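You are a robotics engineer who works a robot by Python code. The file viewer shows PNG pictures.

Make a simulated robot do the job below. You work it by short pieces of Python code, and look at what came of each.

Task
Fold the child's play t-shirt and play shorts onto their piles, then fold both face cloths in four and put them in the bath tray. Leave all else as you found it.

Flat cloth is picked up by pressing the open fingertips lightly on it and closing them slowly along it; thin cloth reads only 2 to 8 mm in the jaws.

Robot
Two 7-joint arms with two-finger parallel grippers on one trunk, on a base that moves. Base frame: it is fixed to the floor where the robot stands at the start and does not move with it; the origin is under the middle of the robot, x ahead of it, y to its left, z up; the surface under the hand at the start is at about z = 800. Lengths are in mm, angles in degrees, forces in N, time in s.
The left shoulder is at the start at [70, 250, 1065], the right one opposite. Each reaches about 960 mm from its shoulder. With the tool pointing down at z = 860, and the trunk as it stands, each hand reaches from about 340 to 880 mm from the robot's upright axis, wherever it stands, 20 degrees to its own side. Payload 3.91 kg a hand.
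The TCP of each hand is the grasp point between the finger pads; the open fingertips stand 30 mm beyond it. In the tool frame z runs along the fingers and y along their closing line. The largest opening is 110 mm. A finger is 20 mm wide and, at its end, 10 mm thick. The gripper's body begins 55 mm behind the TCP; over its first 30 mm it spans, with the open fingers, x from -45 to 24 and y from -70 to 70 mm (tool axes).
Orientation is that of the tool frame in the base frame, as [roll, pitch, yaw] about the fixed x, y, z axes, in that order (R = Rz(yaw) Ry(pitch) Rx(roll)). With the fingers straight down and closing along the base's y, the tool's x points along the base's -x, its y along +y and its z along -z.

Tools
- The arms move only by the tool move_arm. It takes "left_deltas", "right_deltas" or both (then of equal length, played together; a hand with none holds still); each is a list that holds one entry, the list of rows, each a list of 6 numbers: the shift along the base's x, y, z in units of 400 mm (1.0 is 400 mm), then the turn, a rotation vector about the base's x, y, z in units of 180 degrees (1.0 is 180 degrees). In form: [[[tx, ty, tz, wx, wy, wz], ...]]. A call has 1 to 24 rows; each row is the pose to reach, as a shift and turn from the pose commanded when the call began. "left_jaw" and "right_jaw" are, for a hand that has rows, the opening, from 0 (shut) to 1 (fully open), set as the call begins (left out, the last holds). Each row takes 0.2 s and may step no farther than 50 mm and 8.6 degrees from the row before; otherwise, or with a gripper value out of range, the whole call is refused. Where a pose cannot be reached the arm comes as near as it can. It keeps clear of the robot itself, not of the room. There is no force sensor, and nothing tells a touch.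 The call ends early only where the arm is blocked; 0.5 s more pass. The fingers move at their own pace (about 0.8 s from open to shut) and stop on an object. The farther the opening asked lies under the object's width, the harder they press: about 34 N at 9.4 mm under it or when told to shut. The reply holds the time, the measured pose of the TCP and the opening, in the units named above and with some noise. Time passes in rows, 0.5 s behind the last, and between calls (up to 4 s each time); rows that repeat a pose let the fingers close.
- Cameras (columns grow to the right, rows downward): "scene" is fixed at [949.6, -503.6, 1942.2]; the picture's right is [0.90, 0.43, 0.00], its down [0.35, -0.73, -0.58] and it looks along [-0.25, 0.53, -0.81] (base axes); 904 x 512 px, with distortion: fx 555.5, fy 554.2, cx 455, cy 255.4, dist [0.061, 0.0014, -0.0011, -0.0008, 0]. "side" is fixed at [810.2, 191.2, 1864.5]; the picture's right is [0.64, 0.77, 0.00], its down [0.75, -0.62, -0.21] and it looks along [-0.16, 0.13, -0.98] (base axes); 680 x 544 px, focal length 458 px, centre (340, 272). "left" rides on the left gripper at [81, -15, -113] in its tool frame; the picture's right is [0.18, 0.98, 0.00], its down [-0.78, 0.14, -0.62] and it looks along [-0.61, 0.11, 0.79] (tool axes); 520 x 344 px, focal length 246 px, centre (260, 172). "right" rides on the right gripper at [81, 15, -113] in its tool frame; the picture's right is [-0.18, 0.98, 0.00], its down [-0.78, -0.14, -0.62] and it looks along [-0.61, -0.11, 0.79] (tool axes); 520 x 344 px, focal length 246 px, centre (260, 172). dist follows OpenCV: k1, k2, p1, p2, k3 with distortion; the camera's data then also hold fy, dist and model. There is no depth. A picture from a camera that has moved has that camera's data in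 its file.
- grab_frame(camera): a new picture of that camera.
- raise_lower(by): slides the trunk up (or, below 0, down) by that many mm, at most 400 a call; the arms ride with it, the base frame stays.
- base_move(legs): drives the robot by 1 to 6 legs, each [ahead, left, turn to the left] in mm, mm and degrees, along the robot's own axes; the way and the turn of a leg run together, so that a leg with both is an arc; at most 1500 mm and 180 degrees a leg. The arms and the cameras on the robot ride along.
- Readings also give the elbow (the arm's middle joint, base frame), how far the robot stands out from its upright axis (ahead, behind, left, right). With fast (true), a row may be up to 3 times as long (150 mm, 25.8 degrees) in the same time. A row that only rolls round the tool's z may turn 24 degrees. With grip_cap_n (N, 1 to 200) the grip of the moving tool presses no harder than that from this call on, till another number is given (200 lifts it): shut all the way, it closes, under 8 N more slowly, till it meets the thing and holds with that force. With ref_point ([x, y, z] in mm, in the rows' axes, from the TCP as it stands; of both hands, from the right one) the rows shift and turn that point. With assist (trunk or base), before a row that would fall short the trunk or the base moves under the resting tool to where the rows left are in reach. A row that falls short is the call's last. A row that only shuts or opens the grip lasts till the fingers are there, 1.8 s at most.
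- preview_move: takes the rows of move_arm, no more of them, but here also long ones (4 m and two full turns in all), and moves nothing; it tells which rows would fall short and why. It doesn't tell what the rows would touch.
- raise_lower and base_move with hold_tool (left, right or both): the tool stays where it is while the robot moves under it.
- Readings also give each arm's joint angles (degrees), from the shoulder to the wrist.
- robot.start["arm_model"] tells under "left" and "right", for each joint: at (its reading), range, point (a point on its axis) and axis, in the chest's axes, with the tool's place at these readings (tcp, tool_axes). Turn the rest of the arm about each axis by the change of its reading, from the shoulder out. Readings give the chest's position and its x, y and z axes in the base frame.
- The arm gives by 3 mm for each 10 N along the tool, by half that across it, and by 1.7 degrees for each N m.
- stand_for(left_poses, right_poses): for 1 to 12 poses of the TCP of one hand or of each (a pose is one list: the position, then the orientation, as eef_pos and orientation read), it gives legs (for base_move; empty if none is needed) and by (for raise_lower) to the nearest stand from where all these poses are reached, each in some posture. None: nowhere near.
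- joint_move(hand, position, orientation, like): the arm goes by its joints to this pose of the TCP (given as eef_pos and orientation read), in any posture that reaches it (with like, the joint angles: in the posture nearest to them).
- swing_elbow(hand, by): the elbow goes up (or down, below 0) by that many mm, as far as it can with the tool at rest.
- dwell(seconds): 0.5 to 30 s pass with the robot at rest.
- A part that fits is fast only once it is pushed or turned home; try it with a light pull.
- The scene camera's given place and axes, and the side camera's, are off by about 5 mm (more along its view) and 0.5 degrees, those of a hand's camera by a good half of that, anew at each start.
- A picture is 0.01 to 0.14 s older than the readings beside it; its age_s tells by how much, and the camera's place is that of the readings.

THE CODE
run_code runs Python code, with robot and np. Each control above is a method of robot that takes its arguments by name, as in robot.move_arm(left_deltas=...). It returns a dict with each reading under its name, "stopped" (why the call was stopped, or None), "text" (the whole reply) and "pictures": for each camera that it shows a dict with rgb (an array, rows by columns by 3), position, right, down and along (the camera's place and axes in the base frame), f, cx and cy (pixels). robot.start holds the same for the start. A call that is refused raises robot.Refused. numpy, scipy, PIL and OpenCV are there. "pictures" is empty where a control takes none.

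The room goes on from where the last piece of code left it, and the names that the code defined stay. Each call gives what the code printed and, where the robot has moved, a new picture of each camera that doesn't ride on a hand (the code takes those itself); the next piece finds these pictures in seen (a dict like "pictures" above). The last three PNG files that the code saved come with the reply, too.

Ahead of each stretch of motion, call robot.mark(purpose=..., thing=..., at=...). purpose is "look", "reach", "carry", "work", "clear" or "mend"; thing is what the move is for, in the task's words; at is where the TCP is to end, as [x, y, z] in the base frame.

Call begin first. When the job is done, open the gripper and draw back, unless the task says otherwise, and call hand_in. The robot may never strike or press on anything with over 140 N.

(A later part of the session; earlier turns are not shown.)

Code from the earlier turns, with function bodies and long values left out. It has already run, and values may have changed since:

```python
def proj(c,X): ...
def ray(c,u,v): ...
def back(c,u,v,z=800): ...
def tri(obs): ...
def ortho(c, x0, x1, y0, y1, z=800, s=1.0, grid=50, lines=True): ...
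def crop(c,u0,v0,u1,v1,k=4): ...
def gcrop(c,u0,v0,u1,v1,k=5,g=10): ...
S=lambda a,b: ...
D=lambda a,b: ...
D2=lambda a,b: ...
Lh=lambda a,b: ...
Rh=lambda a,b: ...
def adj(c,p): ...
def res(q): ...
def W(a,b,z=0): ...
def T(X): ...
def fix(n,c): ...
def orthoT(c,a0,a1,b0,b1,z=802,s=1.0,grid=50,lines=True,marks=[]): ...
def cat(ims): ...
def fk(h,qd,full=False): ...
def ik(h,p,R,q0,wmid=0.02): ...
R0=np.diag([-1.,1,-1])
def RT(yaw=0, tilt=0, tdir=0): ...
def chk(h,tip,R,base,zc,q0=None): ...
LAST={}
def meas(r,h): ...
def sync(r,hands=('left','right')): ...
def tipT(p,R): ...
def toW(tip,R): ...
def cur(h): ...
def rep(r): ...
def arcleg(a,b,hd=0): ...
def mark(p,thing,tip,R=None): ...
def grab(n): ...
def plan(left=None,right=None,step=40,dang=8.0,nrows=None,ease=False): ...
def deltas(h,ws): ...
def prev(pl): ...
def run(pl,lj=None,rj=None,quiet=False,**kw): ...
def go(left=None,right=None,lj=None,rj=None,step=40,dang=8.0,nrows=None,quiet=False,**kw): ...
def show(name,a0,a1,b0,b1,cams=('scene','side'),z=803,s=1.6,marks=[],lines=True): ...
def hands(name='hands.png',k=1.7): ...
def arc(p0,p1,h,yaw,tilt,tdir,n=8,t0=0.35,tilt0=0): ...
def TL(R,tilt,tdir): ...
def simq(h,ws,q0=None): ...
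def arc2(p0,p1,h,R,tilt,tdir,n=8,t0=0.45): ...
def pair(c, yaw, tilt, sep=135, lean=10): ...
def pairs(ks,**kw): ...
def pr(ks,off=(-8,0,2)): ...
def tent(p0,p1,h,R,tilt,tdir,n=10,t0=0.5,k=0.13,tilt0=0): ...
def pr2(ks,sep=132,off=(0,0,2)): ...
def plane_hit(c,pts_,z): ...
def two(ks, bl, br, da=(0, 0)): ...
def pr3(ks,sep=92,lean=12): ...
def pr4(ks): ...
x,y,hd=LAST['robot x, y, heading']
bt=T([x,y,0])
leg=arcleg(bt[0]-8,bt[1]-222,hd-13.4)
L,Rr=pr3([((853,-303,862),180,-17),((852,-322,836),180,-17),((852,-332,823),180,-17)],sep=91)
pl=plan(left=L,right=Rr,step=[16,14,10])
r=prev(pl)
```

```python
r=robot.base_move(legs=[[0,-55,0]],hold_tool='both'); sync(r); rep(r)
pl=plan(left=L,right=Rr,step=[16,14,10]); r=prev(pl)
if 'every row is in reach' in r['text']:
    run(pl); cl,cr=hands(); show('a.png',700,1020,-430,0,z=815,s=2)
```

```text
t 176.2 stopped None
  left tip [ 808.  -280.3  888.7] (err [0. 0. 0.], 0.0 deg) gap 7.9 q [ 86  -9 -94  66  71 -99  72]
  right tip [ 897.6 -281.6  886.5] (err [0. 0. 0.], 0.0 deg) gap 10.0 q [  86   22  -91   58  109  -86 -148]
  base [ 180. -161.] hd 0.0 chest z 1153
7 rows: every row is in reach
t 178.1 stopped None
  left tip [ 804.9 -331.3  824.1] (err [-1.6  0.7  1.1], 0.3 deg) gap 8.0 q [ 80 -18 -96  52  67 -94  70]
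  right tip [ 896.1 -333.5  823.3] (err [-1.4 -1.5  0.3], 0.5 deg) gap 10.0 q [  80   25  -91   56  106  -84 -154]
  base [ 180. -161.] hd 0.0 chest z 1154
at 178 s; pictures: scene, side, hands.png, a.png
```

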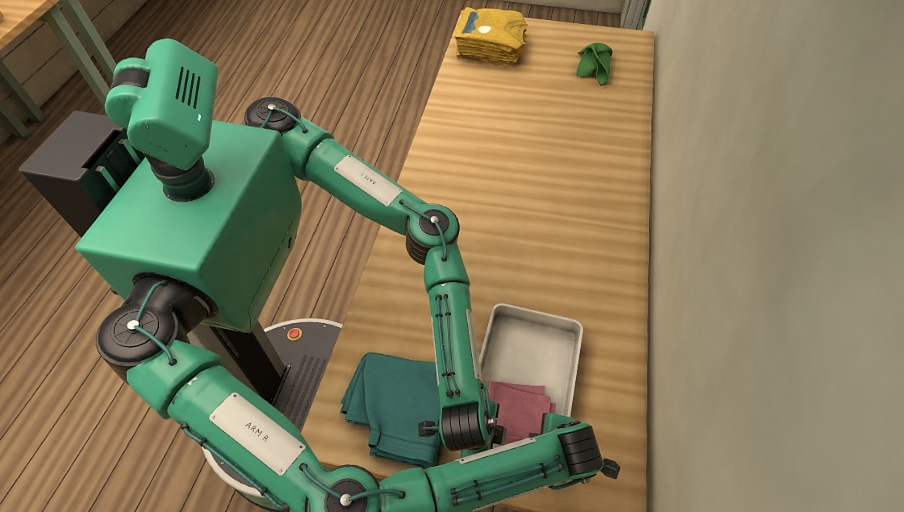

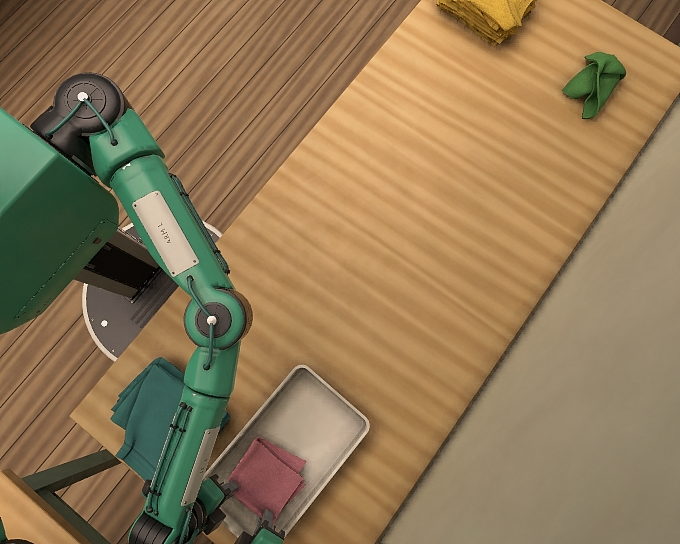

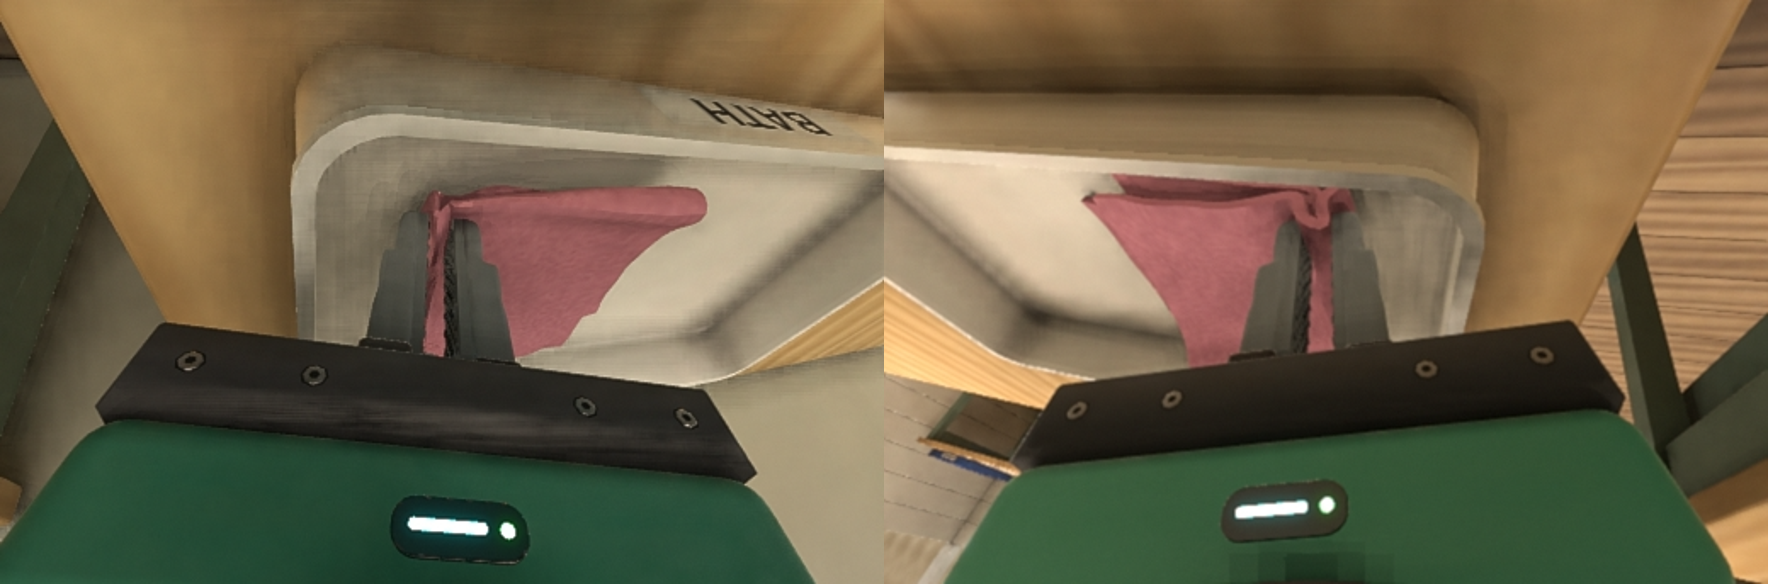

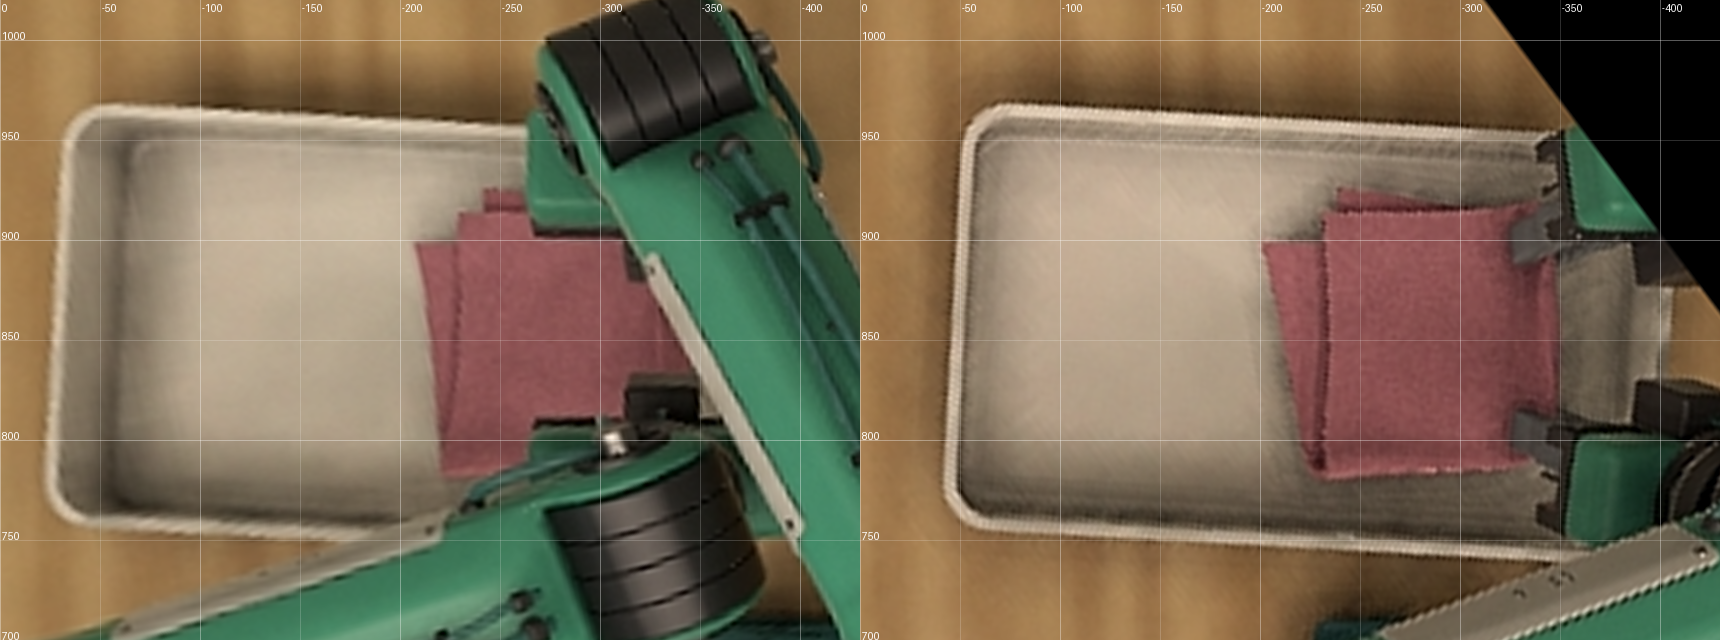

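```python
cat([gcrop(cl,220,90,430,220,4),gcrop(cr,100,85,310,220,4)]).save('a.png')
cd=grab('side'); cs=grab('scene'); cat([gcrop(cd,210,420,330,544,7),gcrop(cs,470,360,590,460,7)]).save('b.png')
```

```text
at 178 s; pictures: a.png, b.png
```

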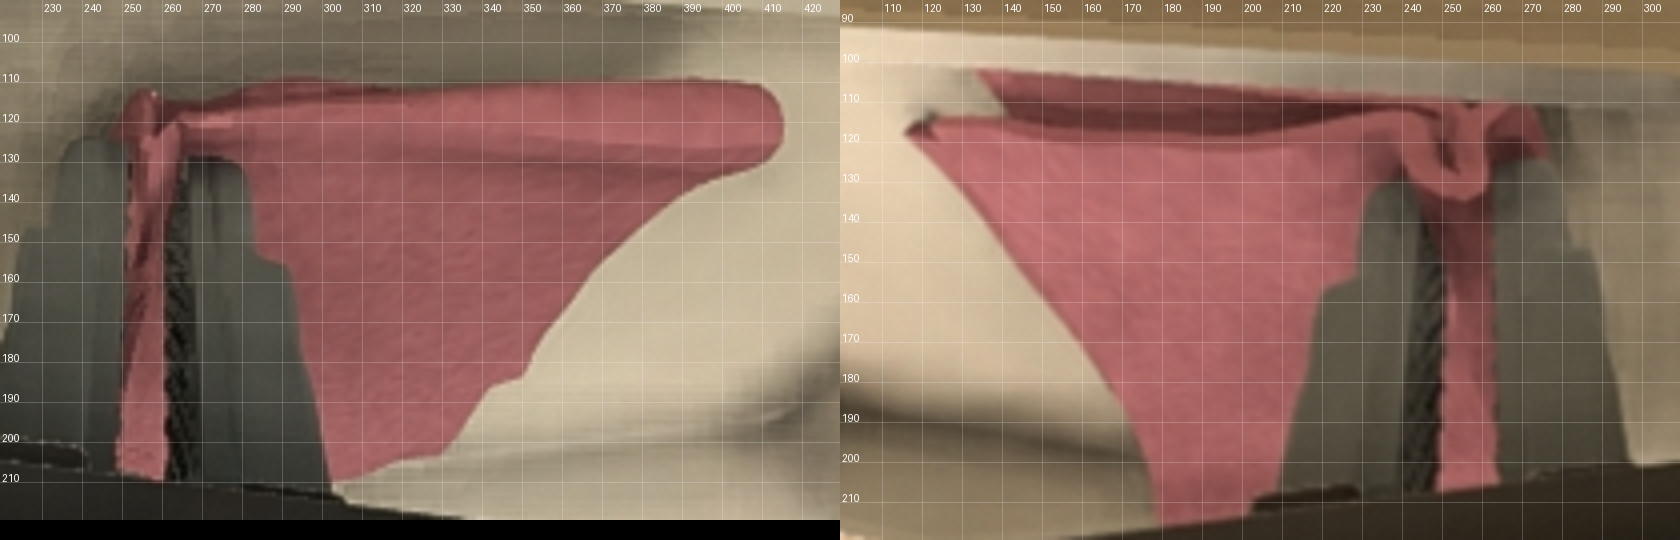

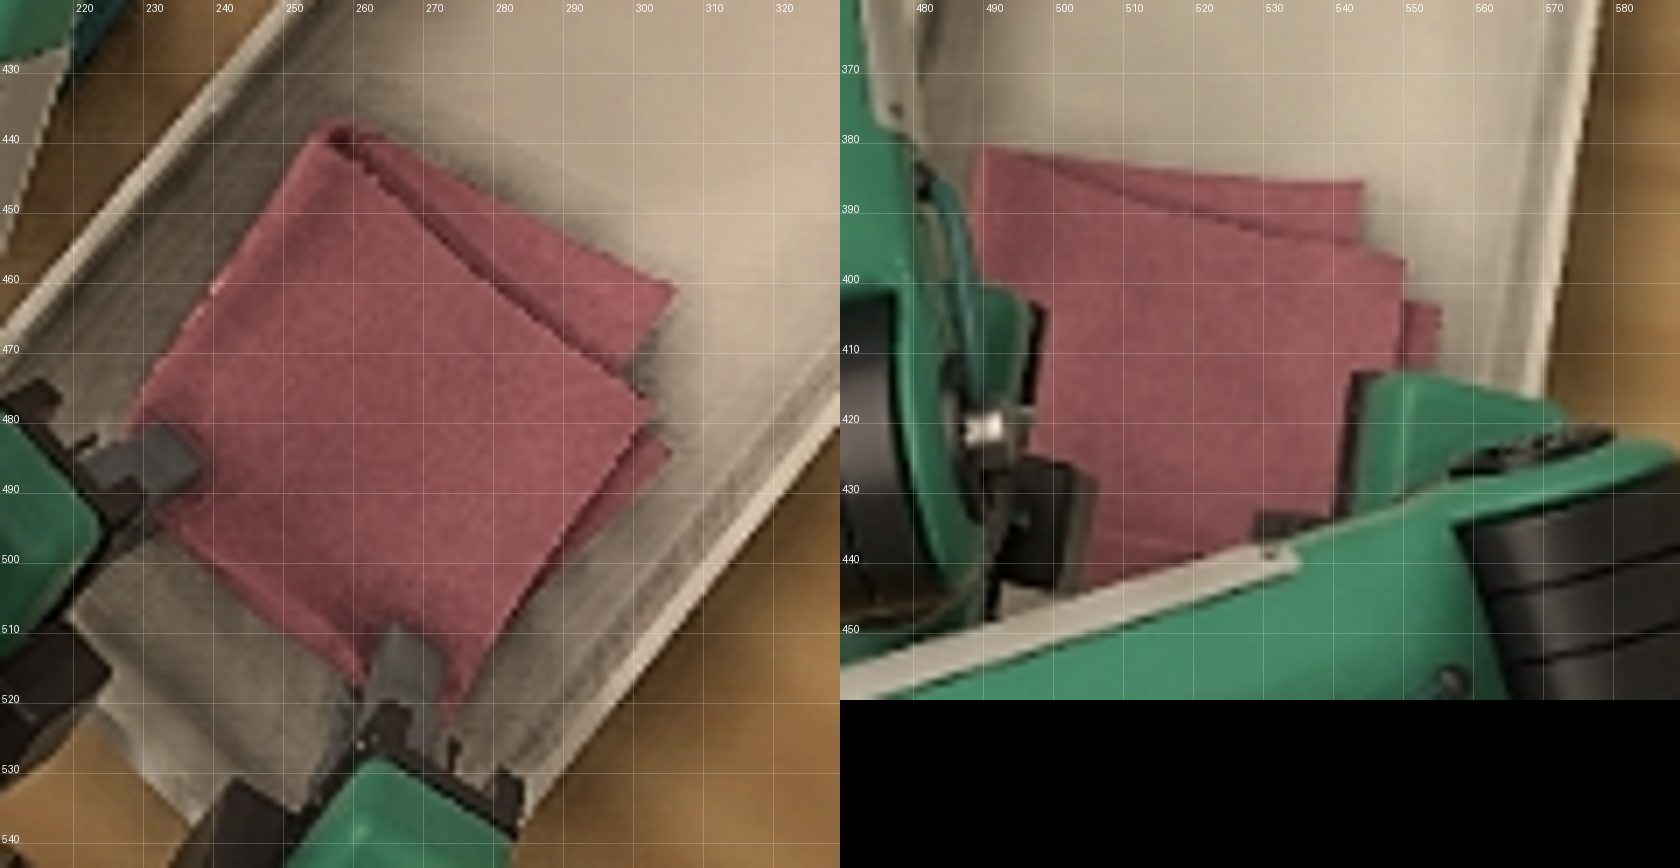

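```python
Lp,Rp=pr3([((852,-338,824),180,-17)],sep=91); Rp=[(p+[0,-5,0],R) for p,R in Rp]
pl=plan(left=Lp,right=Rp,nrows=2); r=prev(pl)
if 'every row is in reach' in r['text']:
    run(pl,quiet=True)
    mark('clear','let go of pink face cloth',(806,-320,930),R0)
    L2,R2=pr3([((852,-339,829),180,-15)],sep=91); R2=[(p+[0,-5,0],R) for p,R in R2]
    go(left=L2,right=R2,nrows=2,lj=24,rj=24,quiet=True)
    L2,R2=pr3([((852,-345,850),180,-11),((850,-335,890),180,-6),((845,-300,935),175,0)],sep=96)
    pl=plan(left=L2,right=R2,step=[12,22,32]); r=prev(pl)
    if 'every row is in reach' in r['text']: run(pl)
    cl,cr=hands(); show('a.png',700,1020,-430,0,z=815,s=2)
```

```text
2 rows: every row is in reach
6 rows: every row is in reach
t 183.1 stopped None
  left tip [ 797.6 -295.2  933.5] (err [ 0.4  0.7 -1.5], 0.1 deg) gap 23.5 q [ 86   0 -85  78  73 -90  73]
  right tip [ 890.9 -305.3  936.7] (err [-1.9 -1.1  1.7], 0.5 deg) gap 23.9 q [  93   19  -96   59  103  -96 -136]
  base [ 180. -161.] hd 0.0 chest z 1156
at 183 s; pictures: scene, side, hands.png, a.png
```

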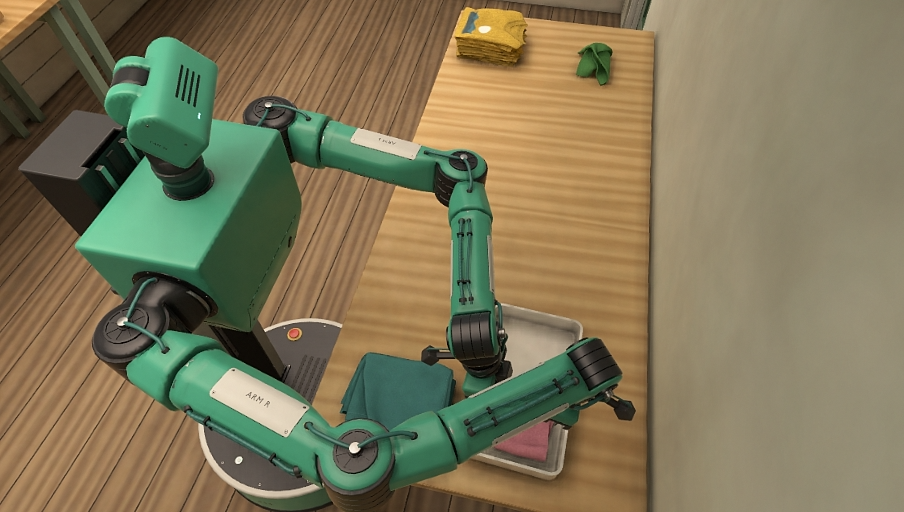

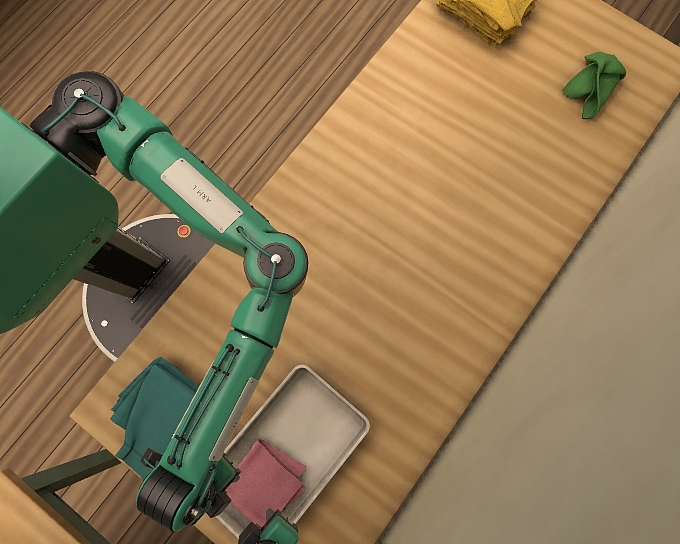

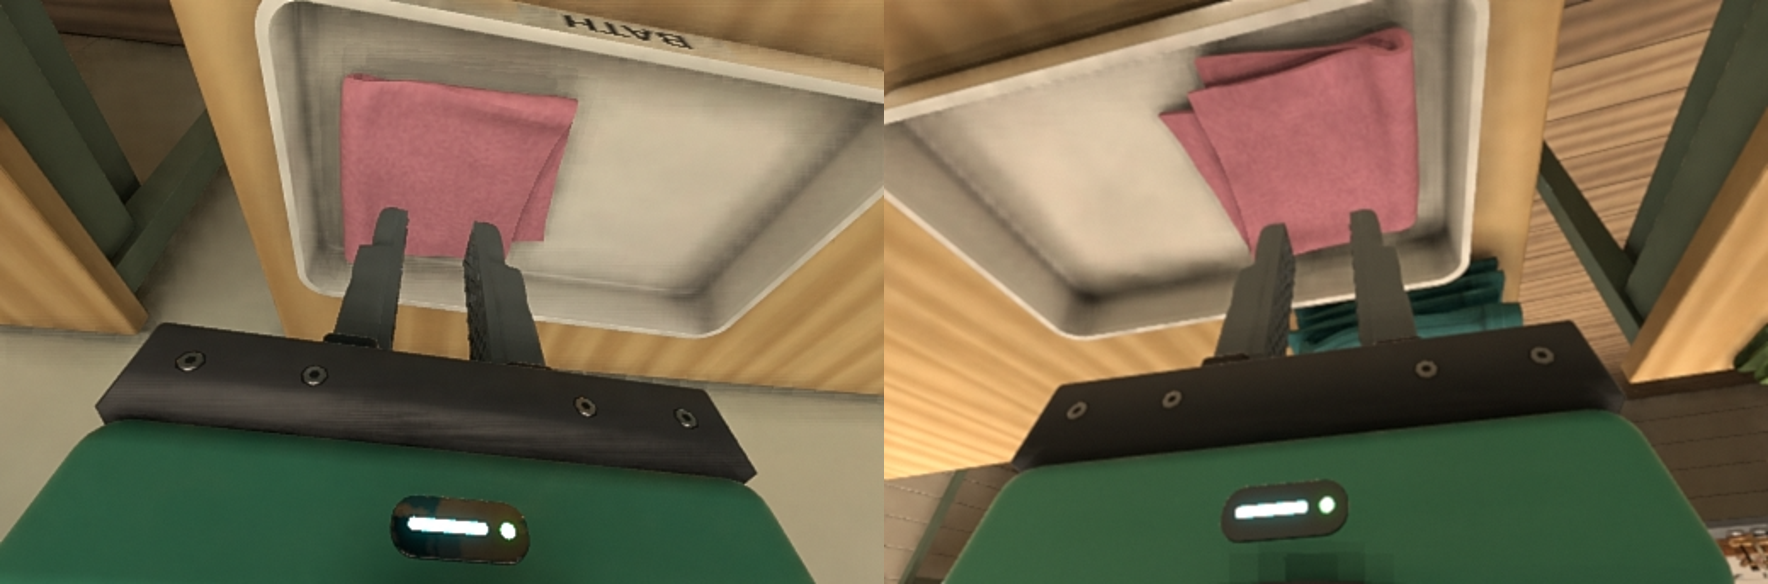

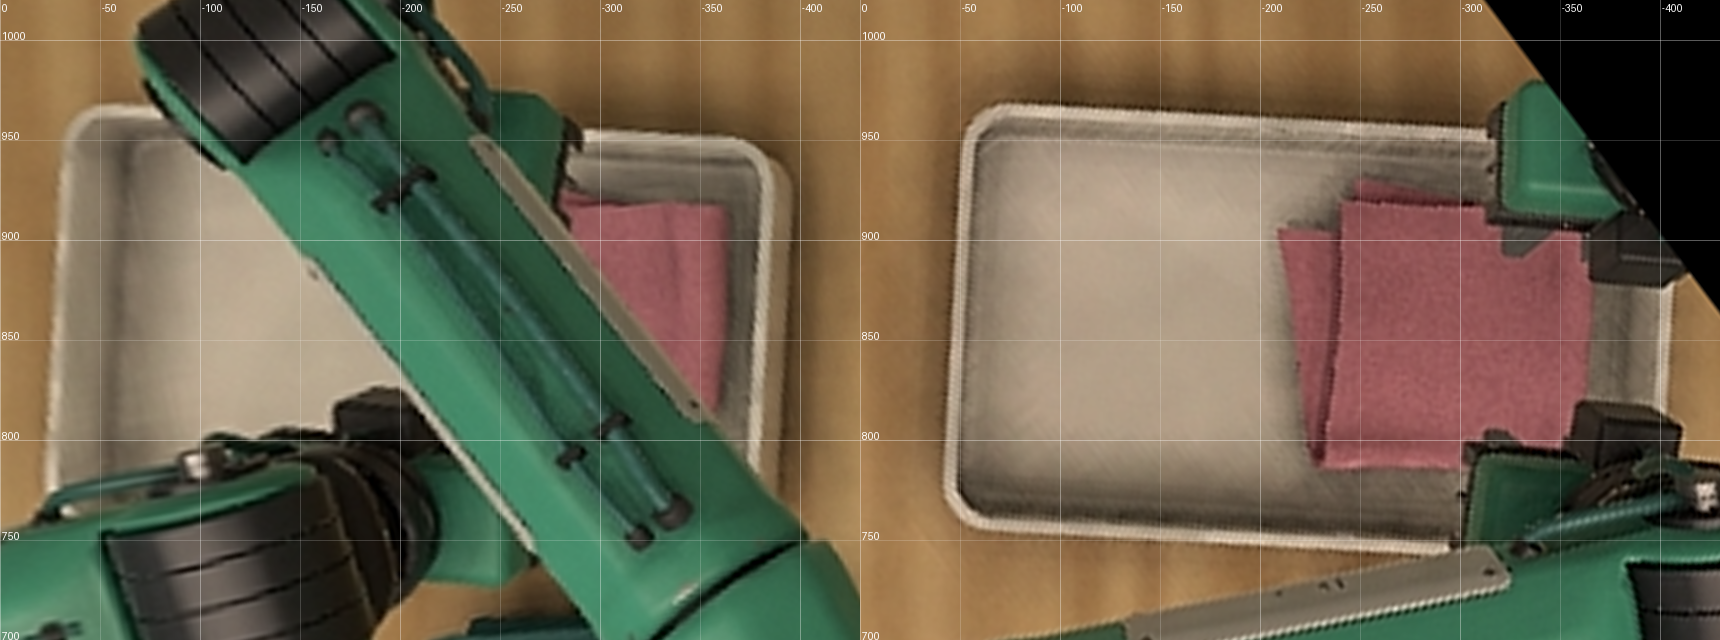

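```python
cd=grab('side')
cat([gcrop(cl,190,30,360,170,5),gcrop(cr,150,0,330,160,5)]).save('a.png')
gcrop(cd,210,420,330,544,8).save('b.png')
```

```text
at 183 s; pictures: a.png, b.png
```

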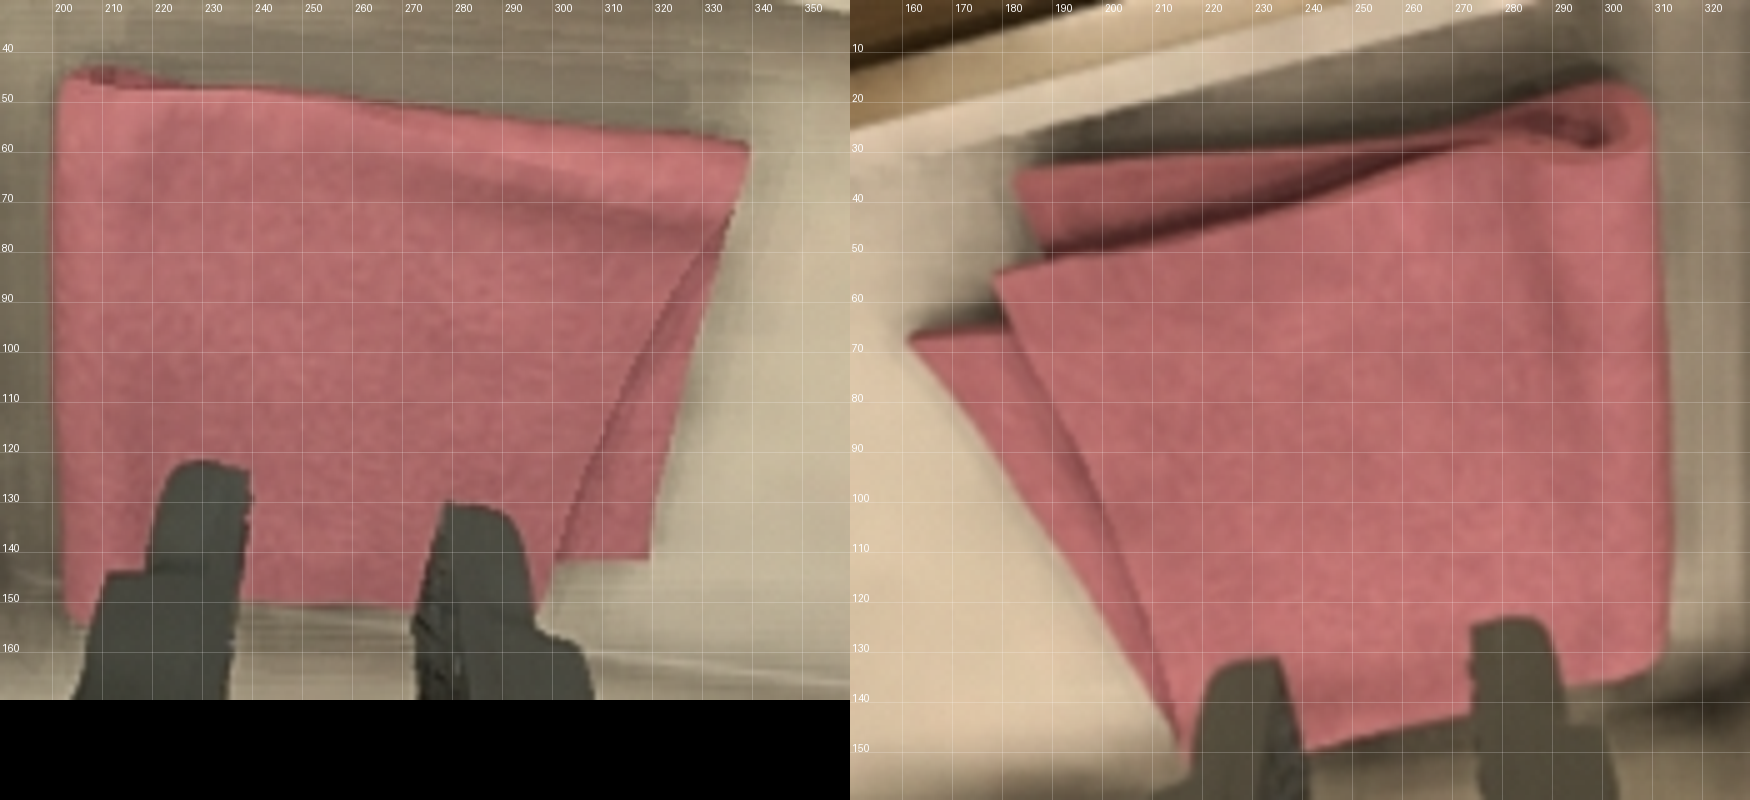

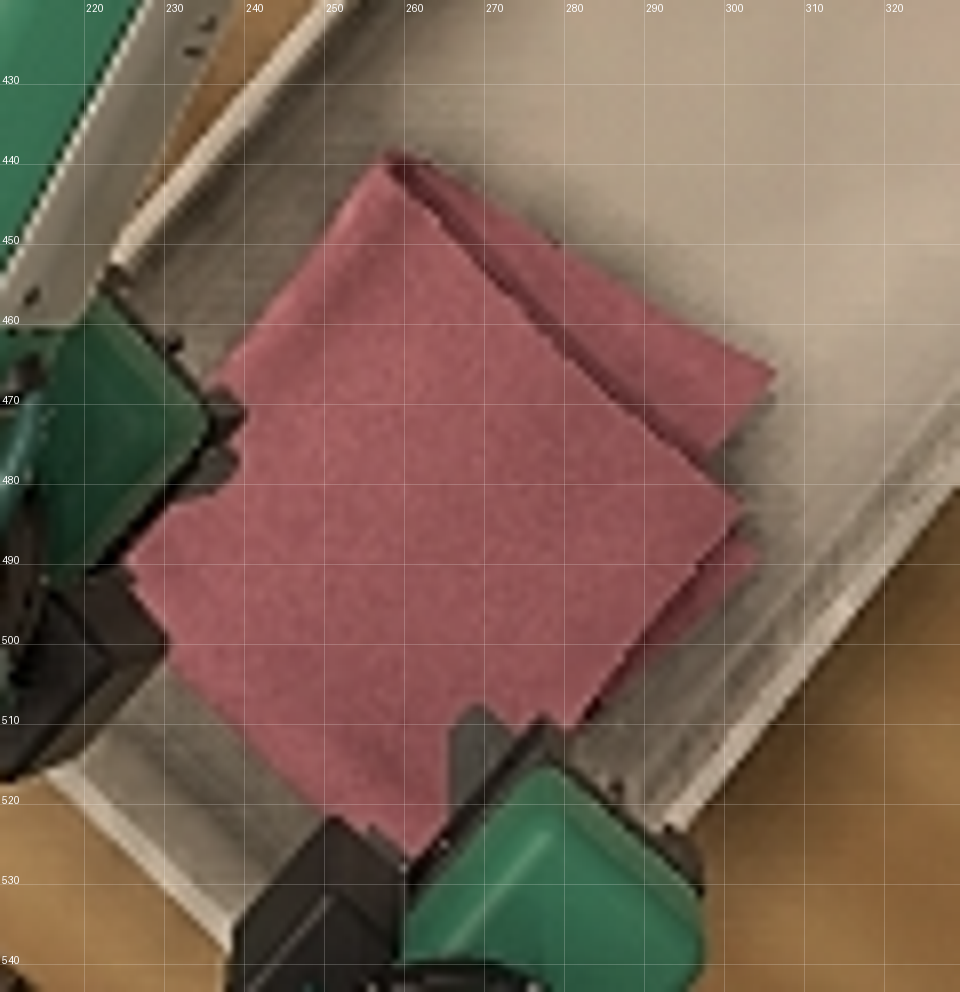

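```python
for nm,o in {'L2':[(cl,319.5,141.3),(cr,160.8,67.3),(cd,306.5,466)],'L1':[(cr,178,54),(cd,302.7,483)],'L3':[(cr,182,34.5),(cd,305,489)],'near':[(cl,339.3,58.5),(cd,258,438.5)]}.items():
    X,e=tri(o); print(nm,T(X).round(1),e)
X,e=tri([(cl,319.5,141.3),(cr,160.8,67.3)]); print(T(X).round(1),e)
```

```text
L2 [ 904.4 -208.8  811. ] [array([0.4, 1.1]), array([ 1.4, -1. ]), array([-0.2, -0.7])]
L1 [ 918.2 -237.4  829.9] [array([-0.4, -0.2]), array([-0.1, -0. ])]
L3 [ 929.8 -245.9  821.5] [array([-0.7, -0.5]), array([-0.3, -0. ])]
near [ 787.  -225.5  825.4] [array([-0.3,  0.3]), array([-0. , -0.2])]
[ 903.7 -208.2  810.5] [array([1. , 0.4]), array([ 1.3, -0.5])]
at 183 s; pictures: none, as the robot has not moved
```

```python
Rn=RT(180,6,180)
mark('mend','square the upper half of pink face cloth',(911,-231,808),Rn)
pl=plan(right=[((893,-225,880),Rn),((894,-216,830),Rn),((894,-216,807.5),Rn)],step=[35,25,8]); r=prev(pl)
if 'every row is in reach' in r['text']:
    run(pl,rj=0); cl,cr=hands()
```

```text
8 rows: right hand would fall short: row 3, 4, 5, 6, 7, 8 (row 3: the arm would meet the other arm; short by 28.0 mm and 3.0 degrees; the last pose is in reach with the trunk moved by -150.0 mm; with assist the robot looks for a place from which the rows are in reach)
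at 183 s; pictures: scene, side
```

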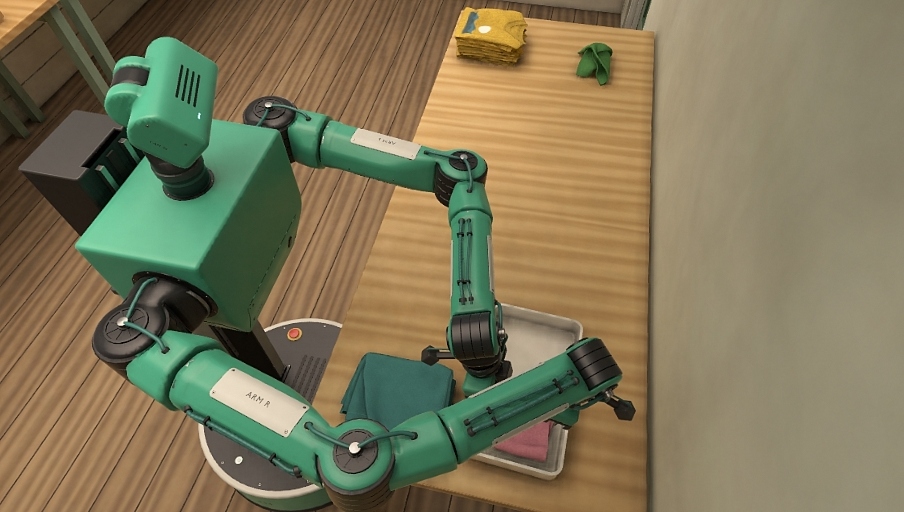

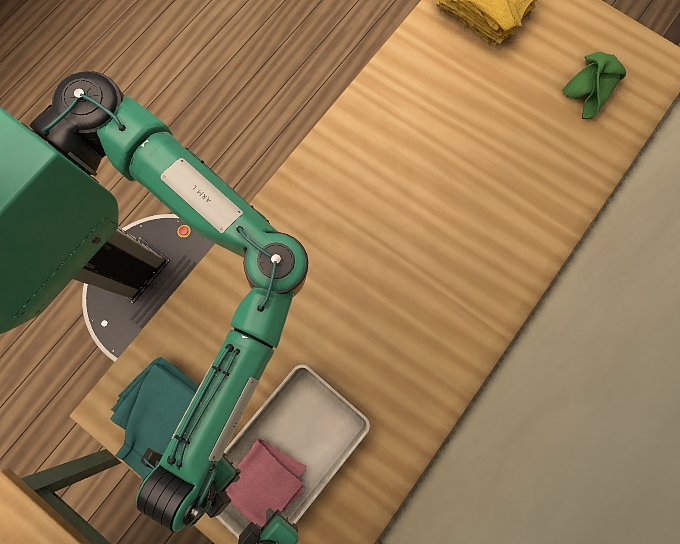

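```python
pl=plan(left=[((770,-130,950),RT(-10,6,0)),((755,-50,955),RT(-15,3,0)),((750,-30,955),RT(-18))],right=[((893,-235,885),Rn),((894,-216,830),Rn),((894,-216,807.5),Rn)],step=[40,30,8]); r=prev(pl)
if 'every row is in reach' in r['text']:
    run(pl,rj=0); cl,cr=hands()
```

```text
10 rows: every row is in reach
t 186.3 stopped None
  left tip [749.1 -28.2 956.1] (err [-0.9  1.8  1.1], 0.1 deg) gap 23.5 q [ 86  35 -81 104  88 -97  50]
  right tip [ 893.7 -214.1  807.7] (err [-0.3  1.9  0.2], 0.1 deg) gap 0.0 q [  84   10 -100   55   96  -82 -135]
  base [ 180. -161.] hd 0.0 chest z 1152
at 186 s; pictures: scene, side, hands.png
```

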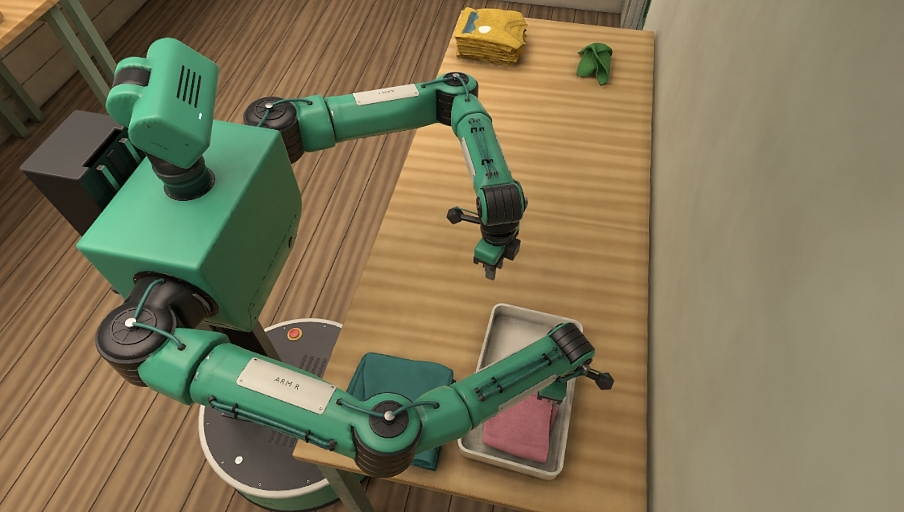

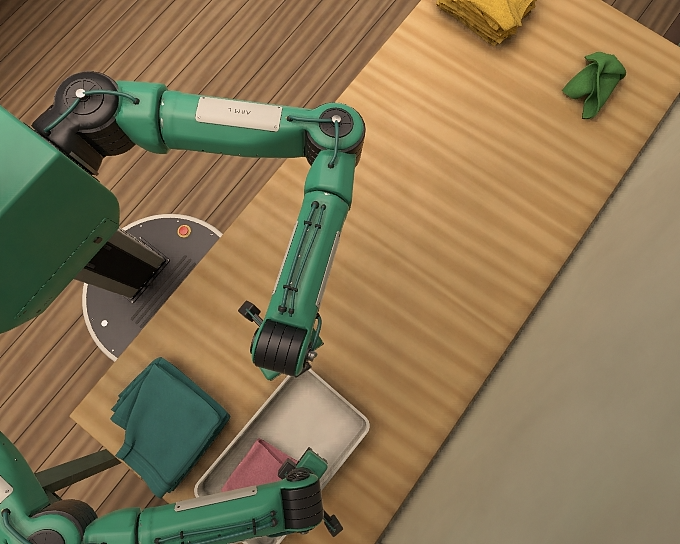

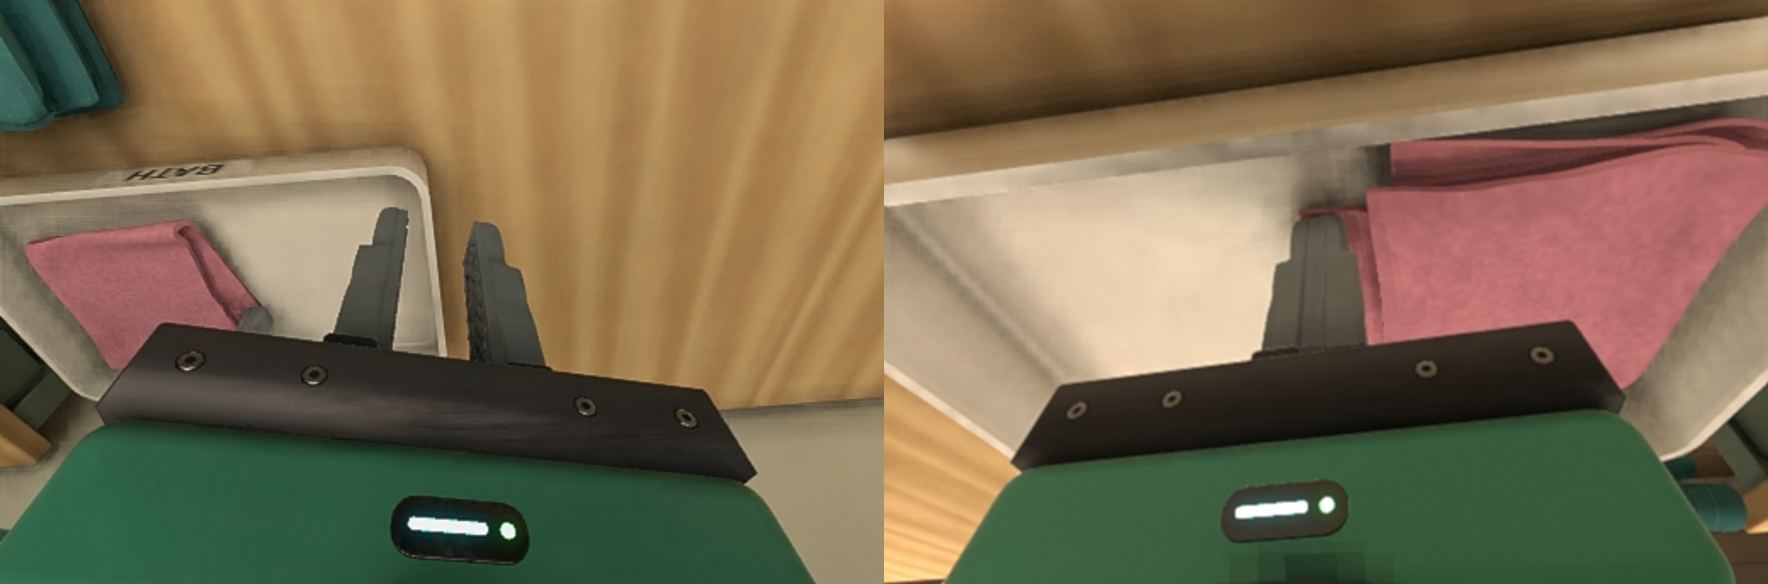

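```python
go(right=[((895,-217,805.5),Rn),((911,-232,805.5),Rn)],step=[2,6])
cl,cr=hands(); show('a.png',700,1020,-430,0,z=815,s=2)
```

```text
t 187.7 stopped None
  left tip [748.9 -28.1 956.2] (err [-1.1  1.9  1.2], 0.1 deg) gap 23.5 q [ 86  35 -81 104  88 -97  50]
  right tip [ 911.1 -229.3  807.6] (err [0.1 2.7 2.1], 0.3 deg) gap 0.0 q [  84    9  -99   50   96  -82 -139]
  base [ 180. -161.] hd 0.0 chest z 1152
at 188 s; pictures: scene, side, hands.png, a.png
```

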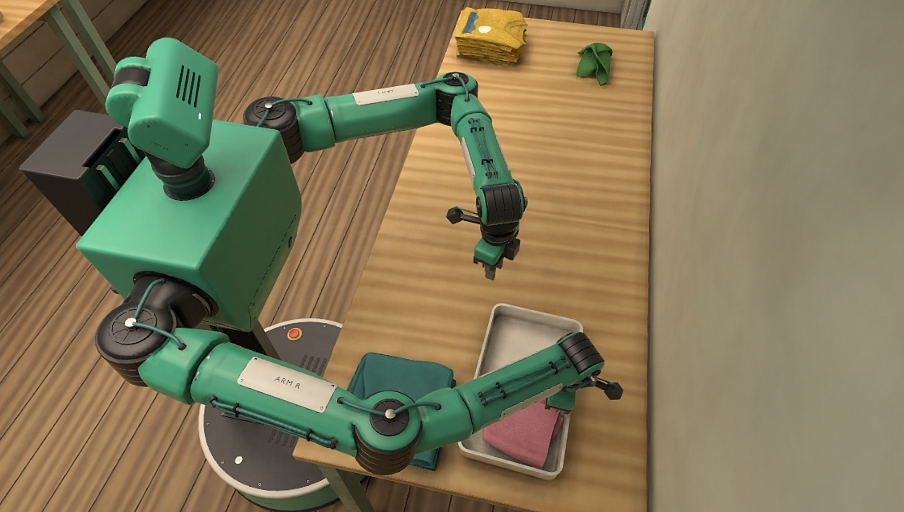

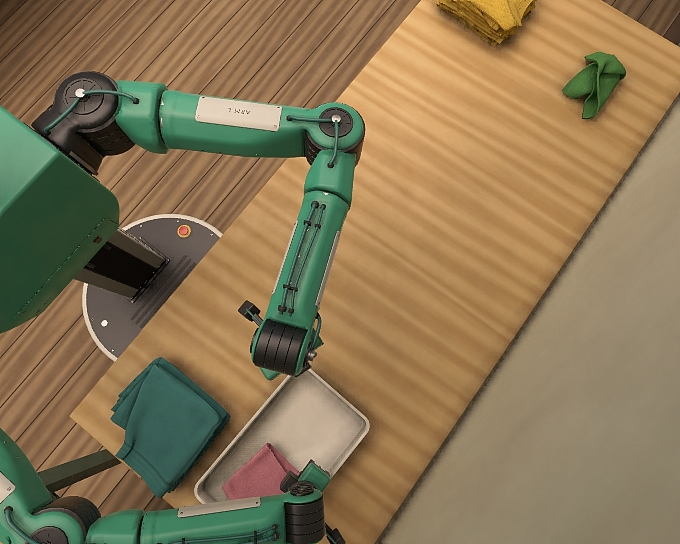

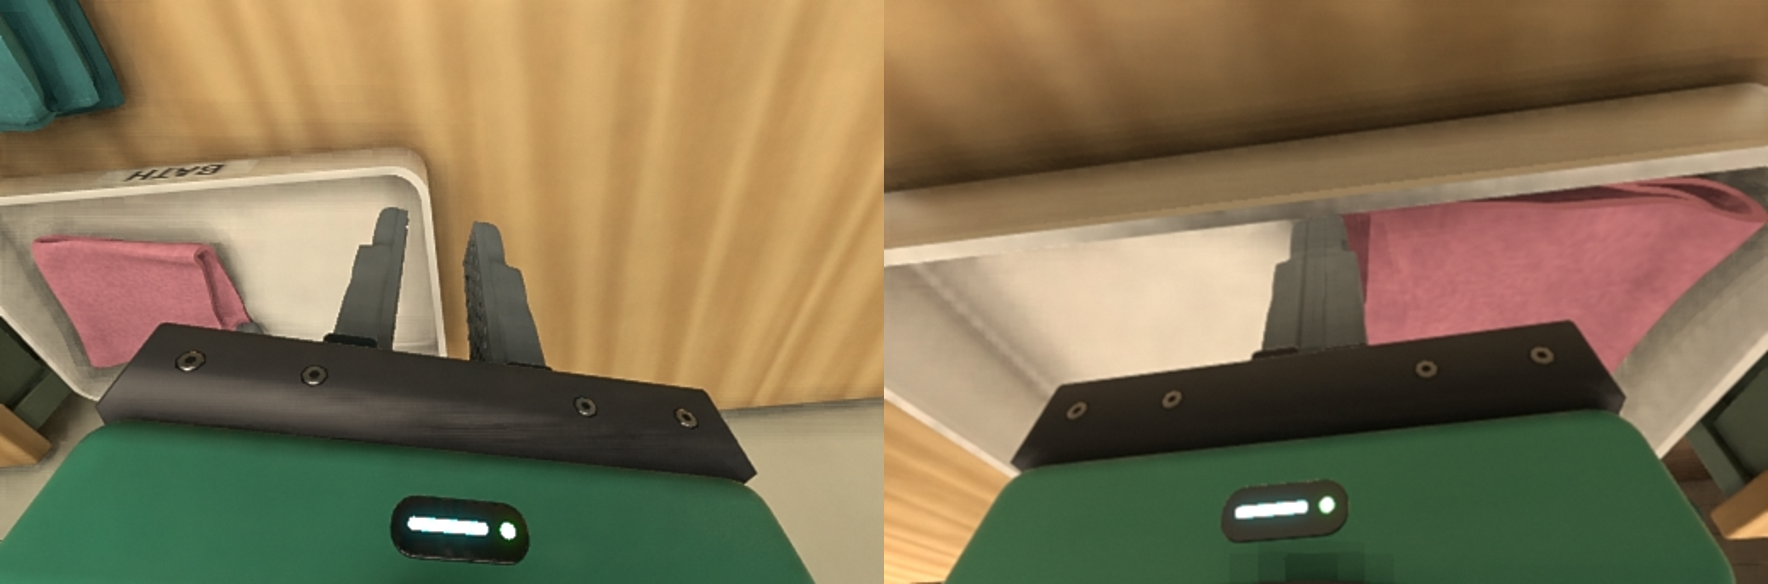

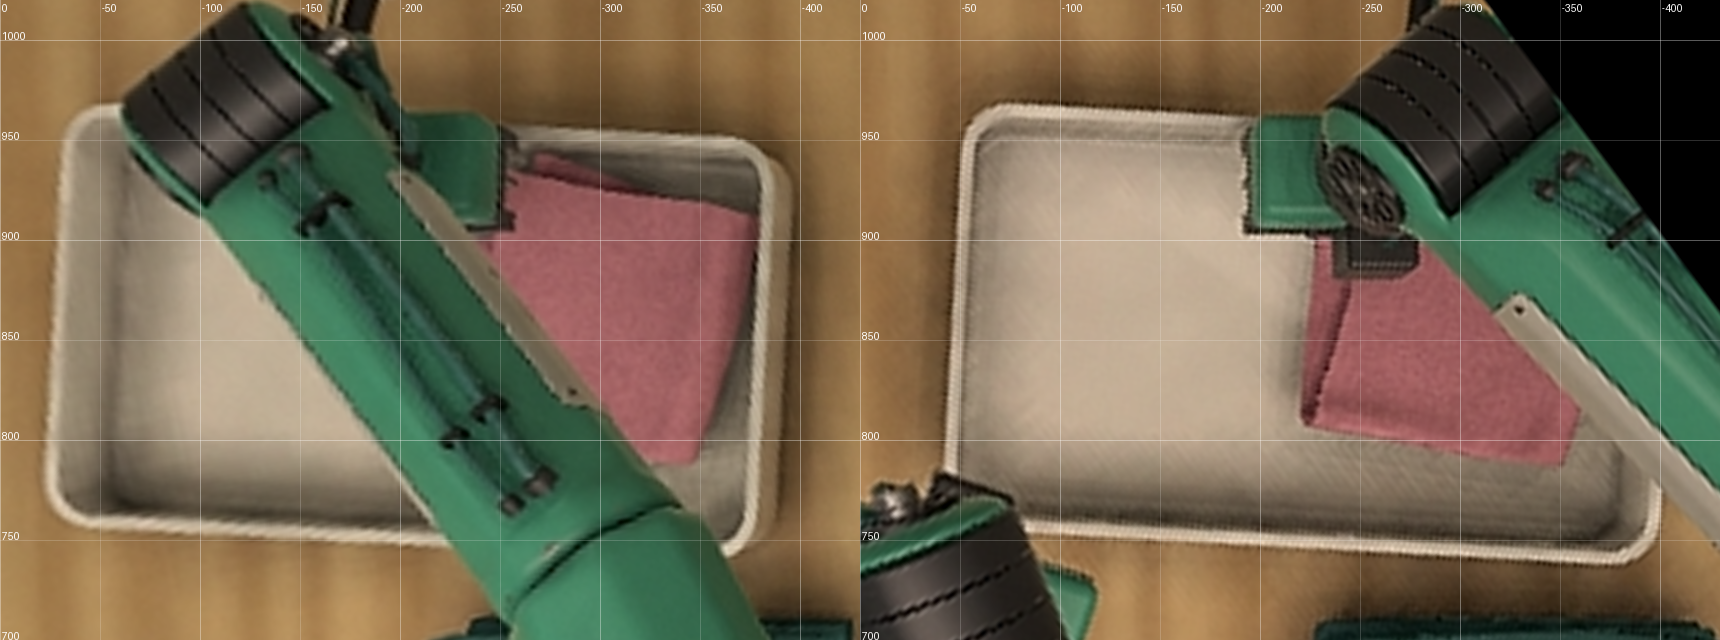

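```python
print(cur('left'),cur('right'))
```

```text
(array([750., -30., 955.]), array([[-9.51056516e-01,  3.09016994e-01, -5.18998407e-18],
       [ 3.09016994e-01,  9.51056516e-01,  2.57835974e-18],
       [ 5.73272515e-18,  8.48372558e-19, -1.00000000e+00]])) (array([ 911. , -232. ,  805.5]), array([[ 9.94521895e-01, -1.20545012e-16, -1.04528463e-01],
       [-9.49101906e-17, -1.00000000e+00,  1.37347541e-17],
       [-1.04528463e-01, -2.31111593e-33, -9.94521895e-01]]))
at 188 s; pictures: none, as the robot has not moved
```

```python
mark('clear','pink face cloth',(800,-270,985),RT(140))
go(right=[((911,-232,830),RT(180,6,180)),((895,-240,900),RT(175,4,180)),((800,-270,985),RT(130))],step=[25,40,45])
cl,cr=hands()
show('a.png',700,1010,-430,0,z=812,s=2.0)
show('b.png',760,1110,760,1180,z=815,s=2.0)
```

```text
t 190.7 stopped None
  left tip [750.2 -29.5 954.6] (err [ 0.2  0.5 -0.4], 0.1 deg) gap 23.5 q [ 86  35 -81 104  88 -98  50]
  right tip [ 799.1 -269.   986.6] (err [-0.9  1.   1.6], 0.2 deg) gap 0.0 q [102  29 -98  92 100 -88 -68]
  base [ 180. -161.] hd 0.0 chest z 1151
at 191 s; pictures: scene, side, hands.png, a.png, b.png
```

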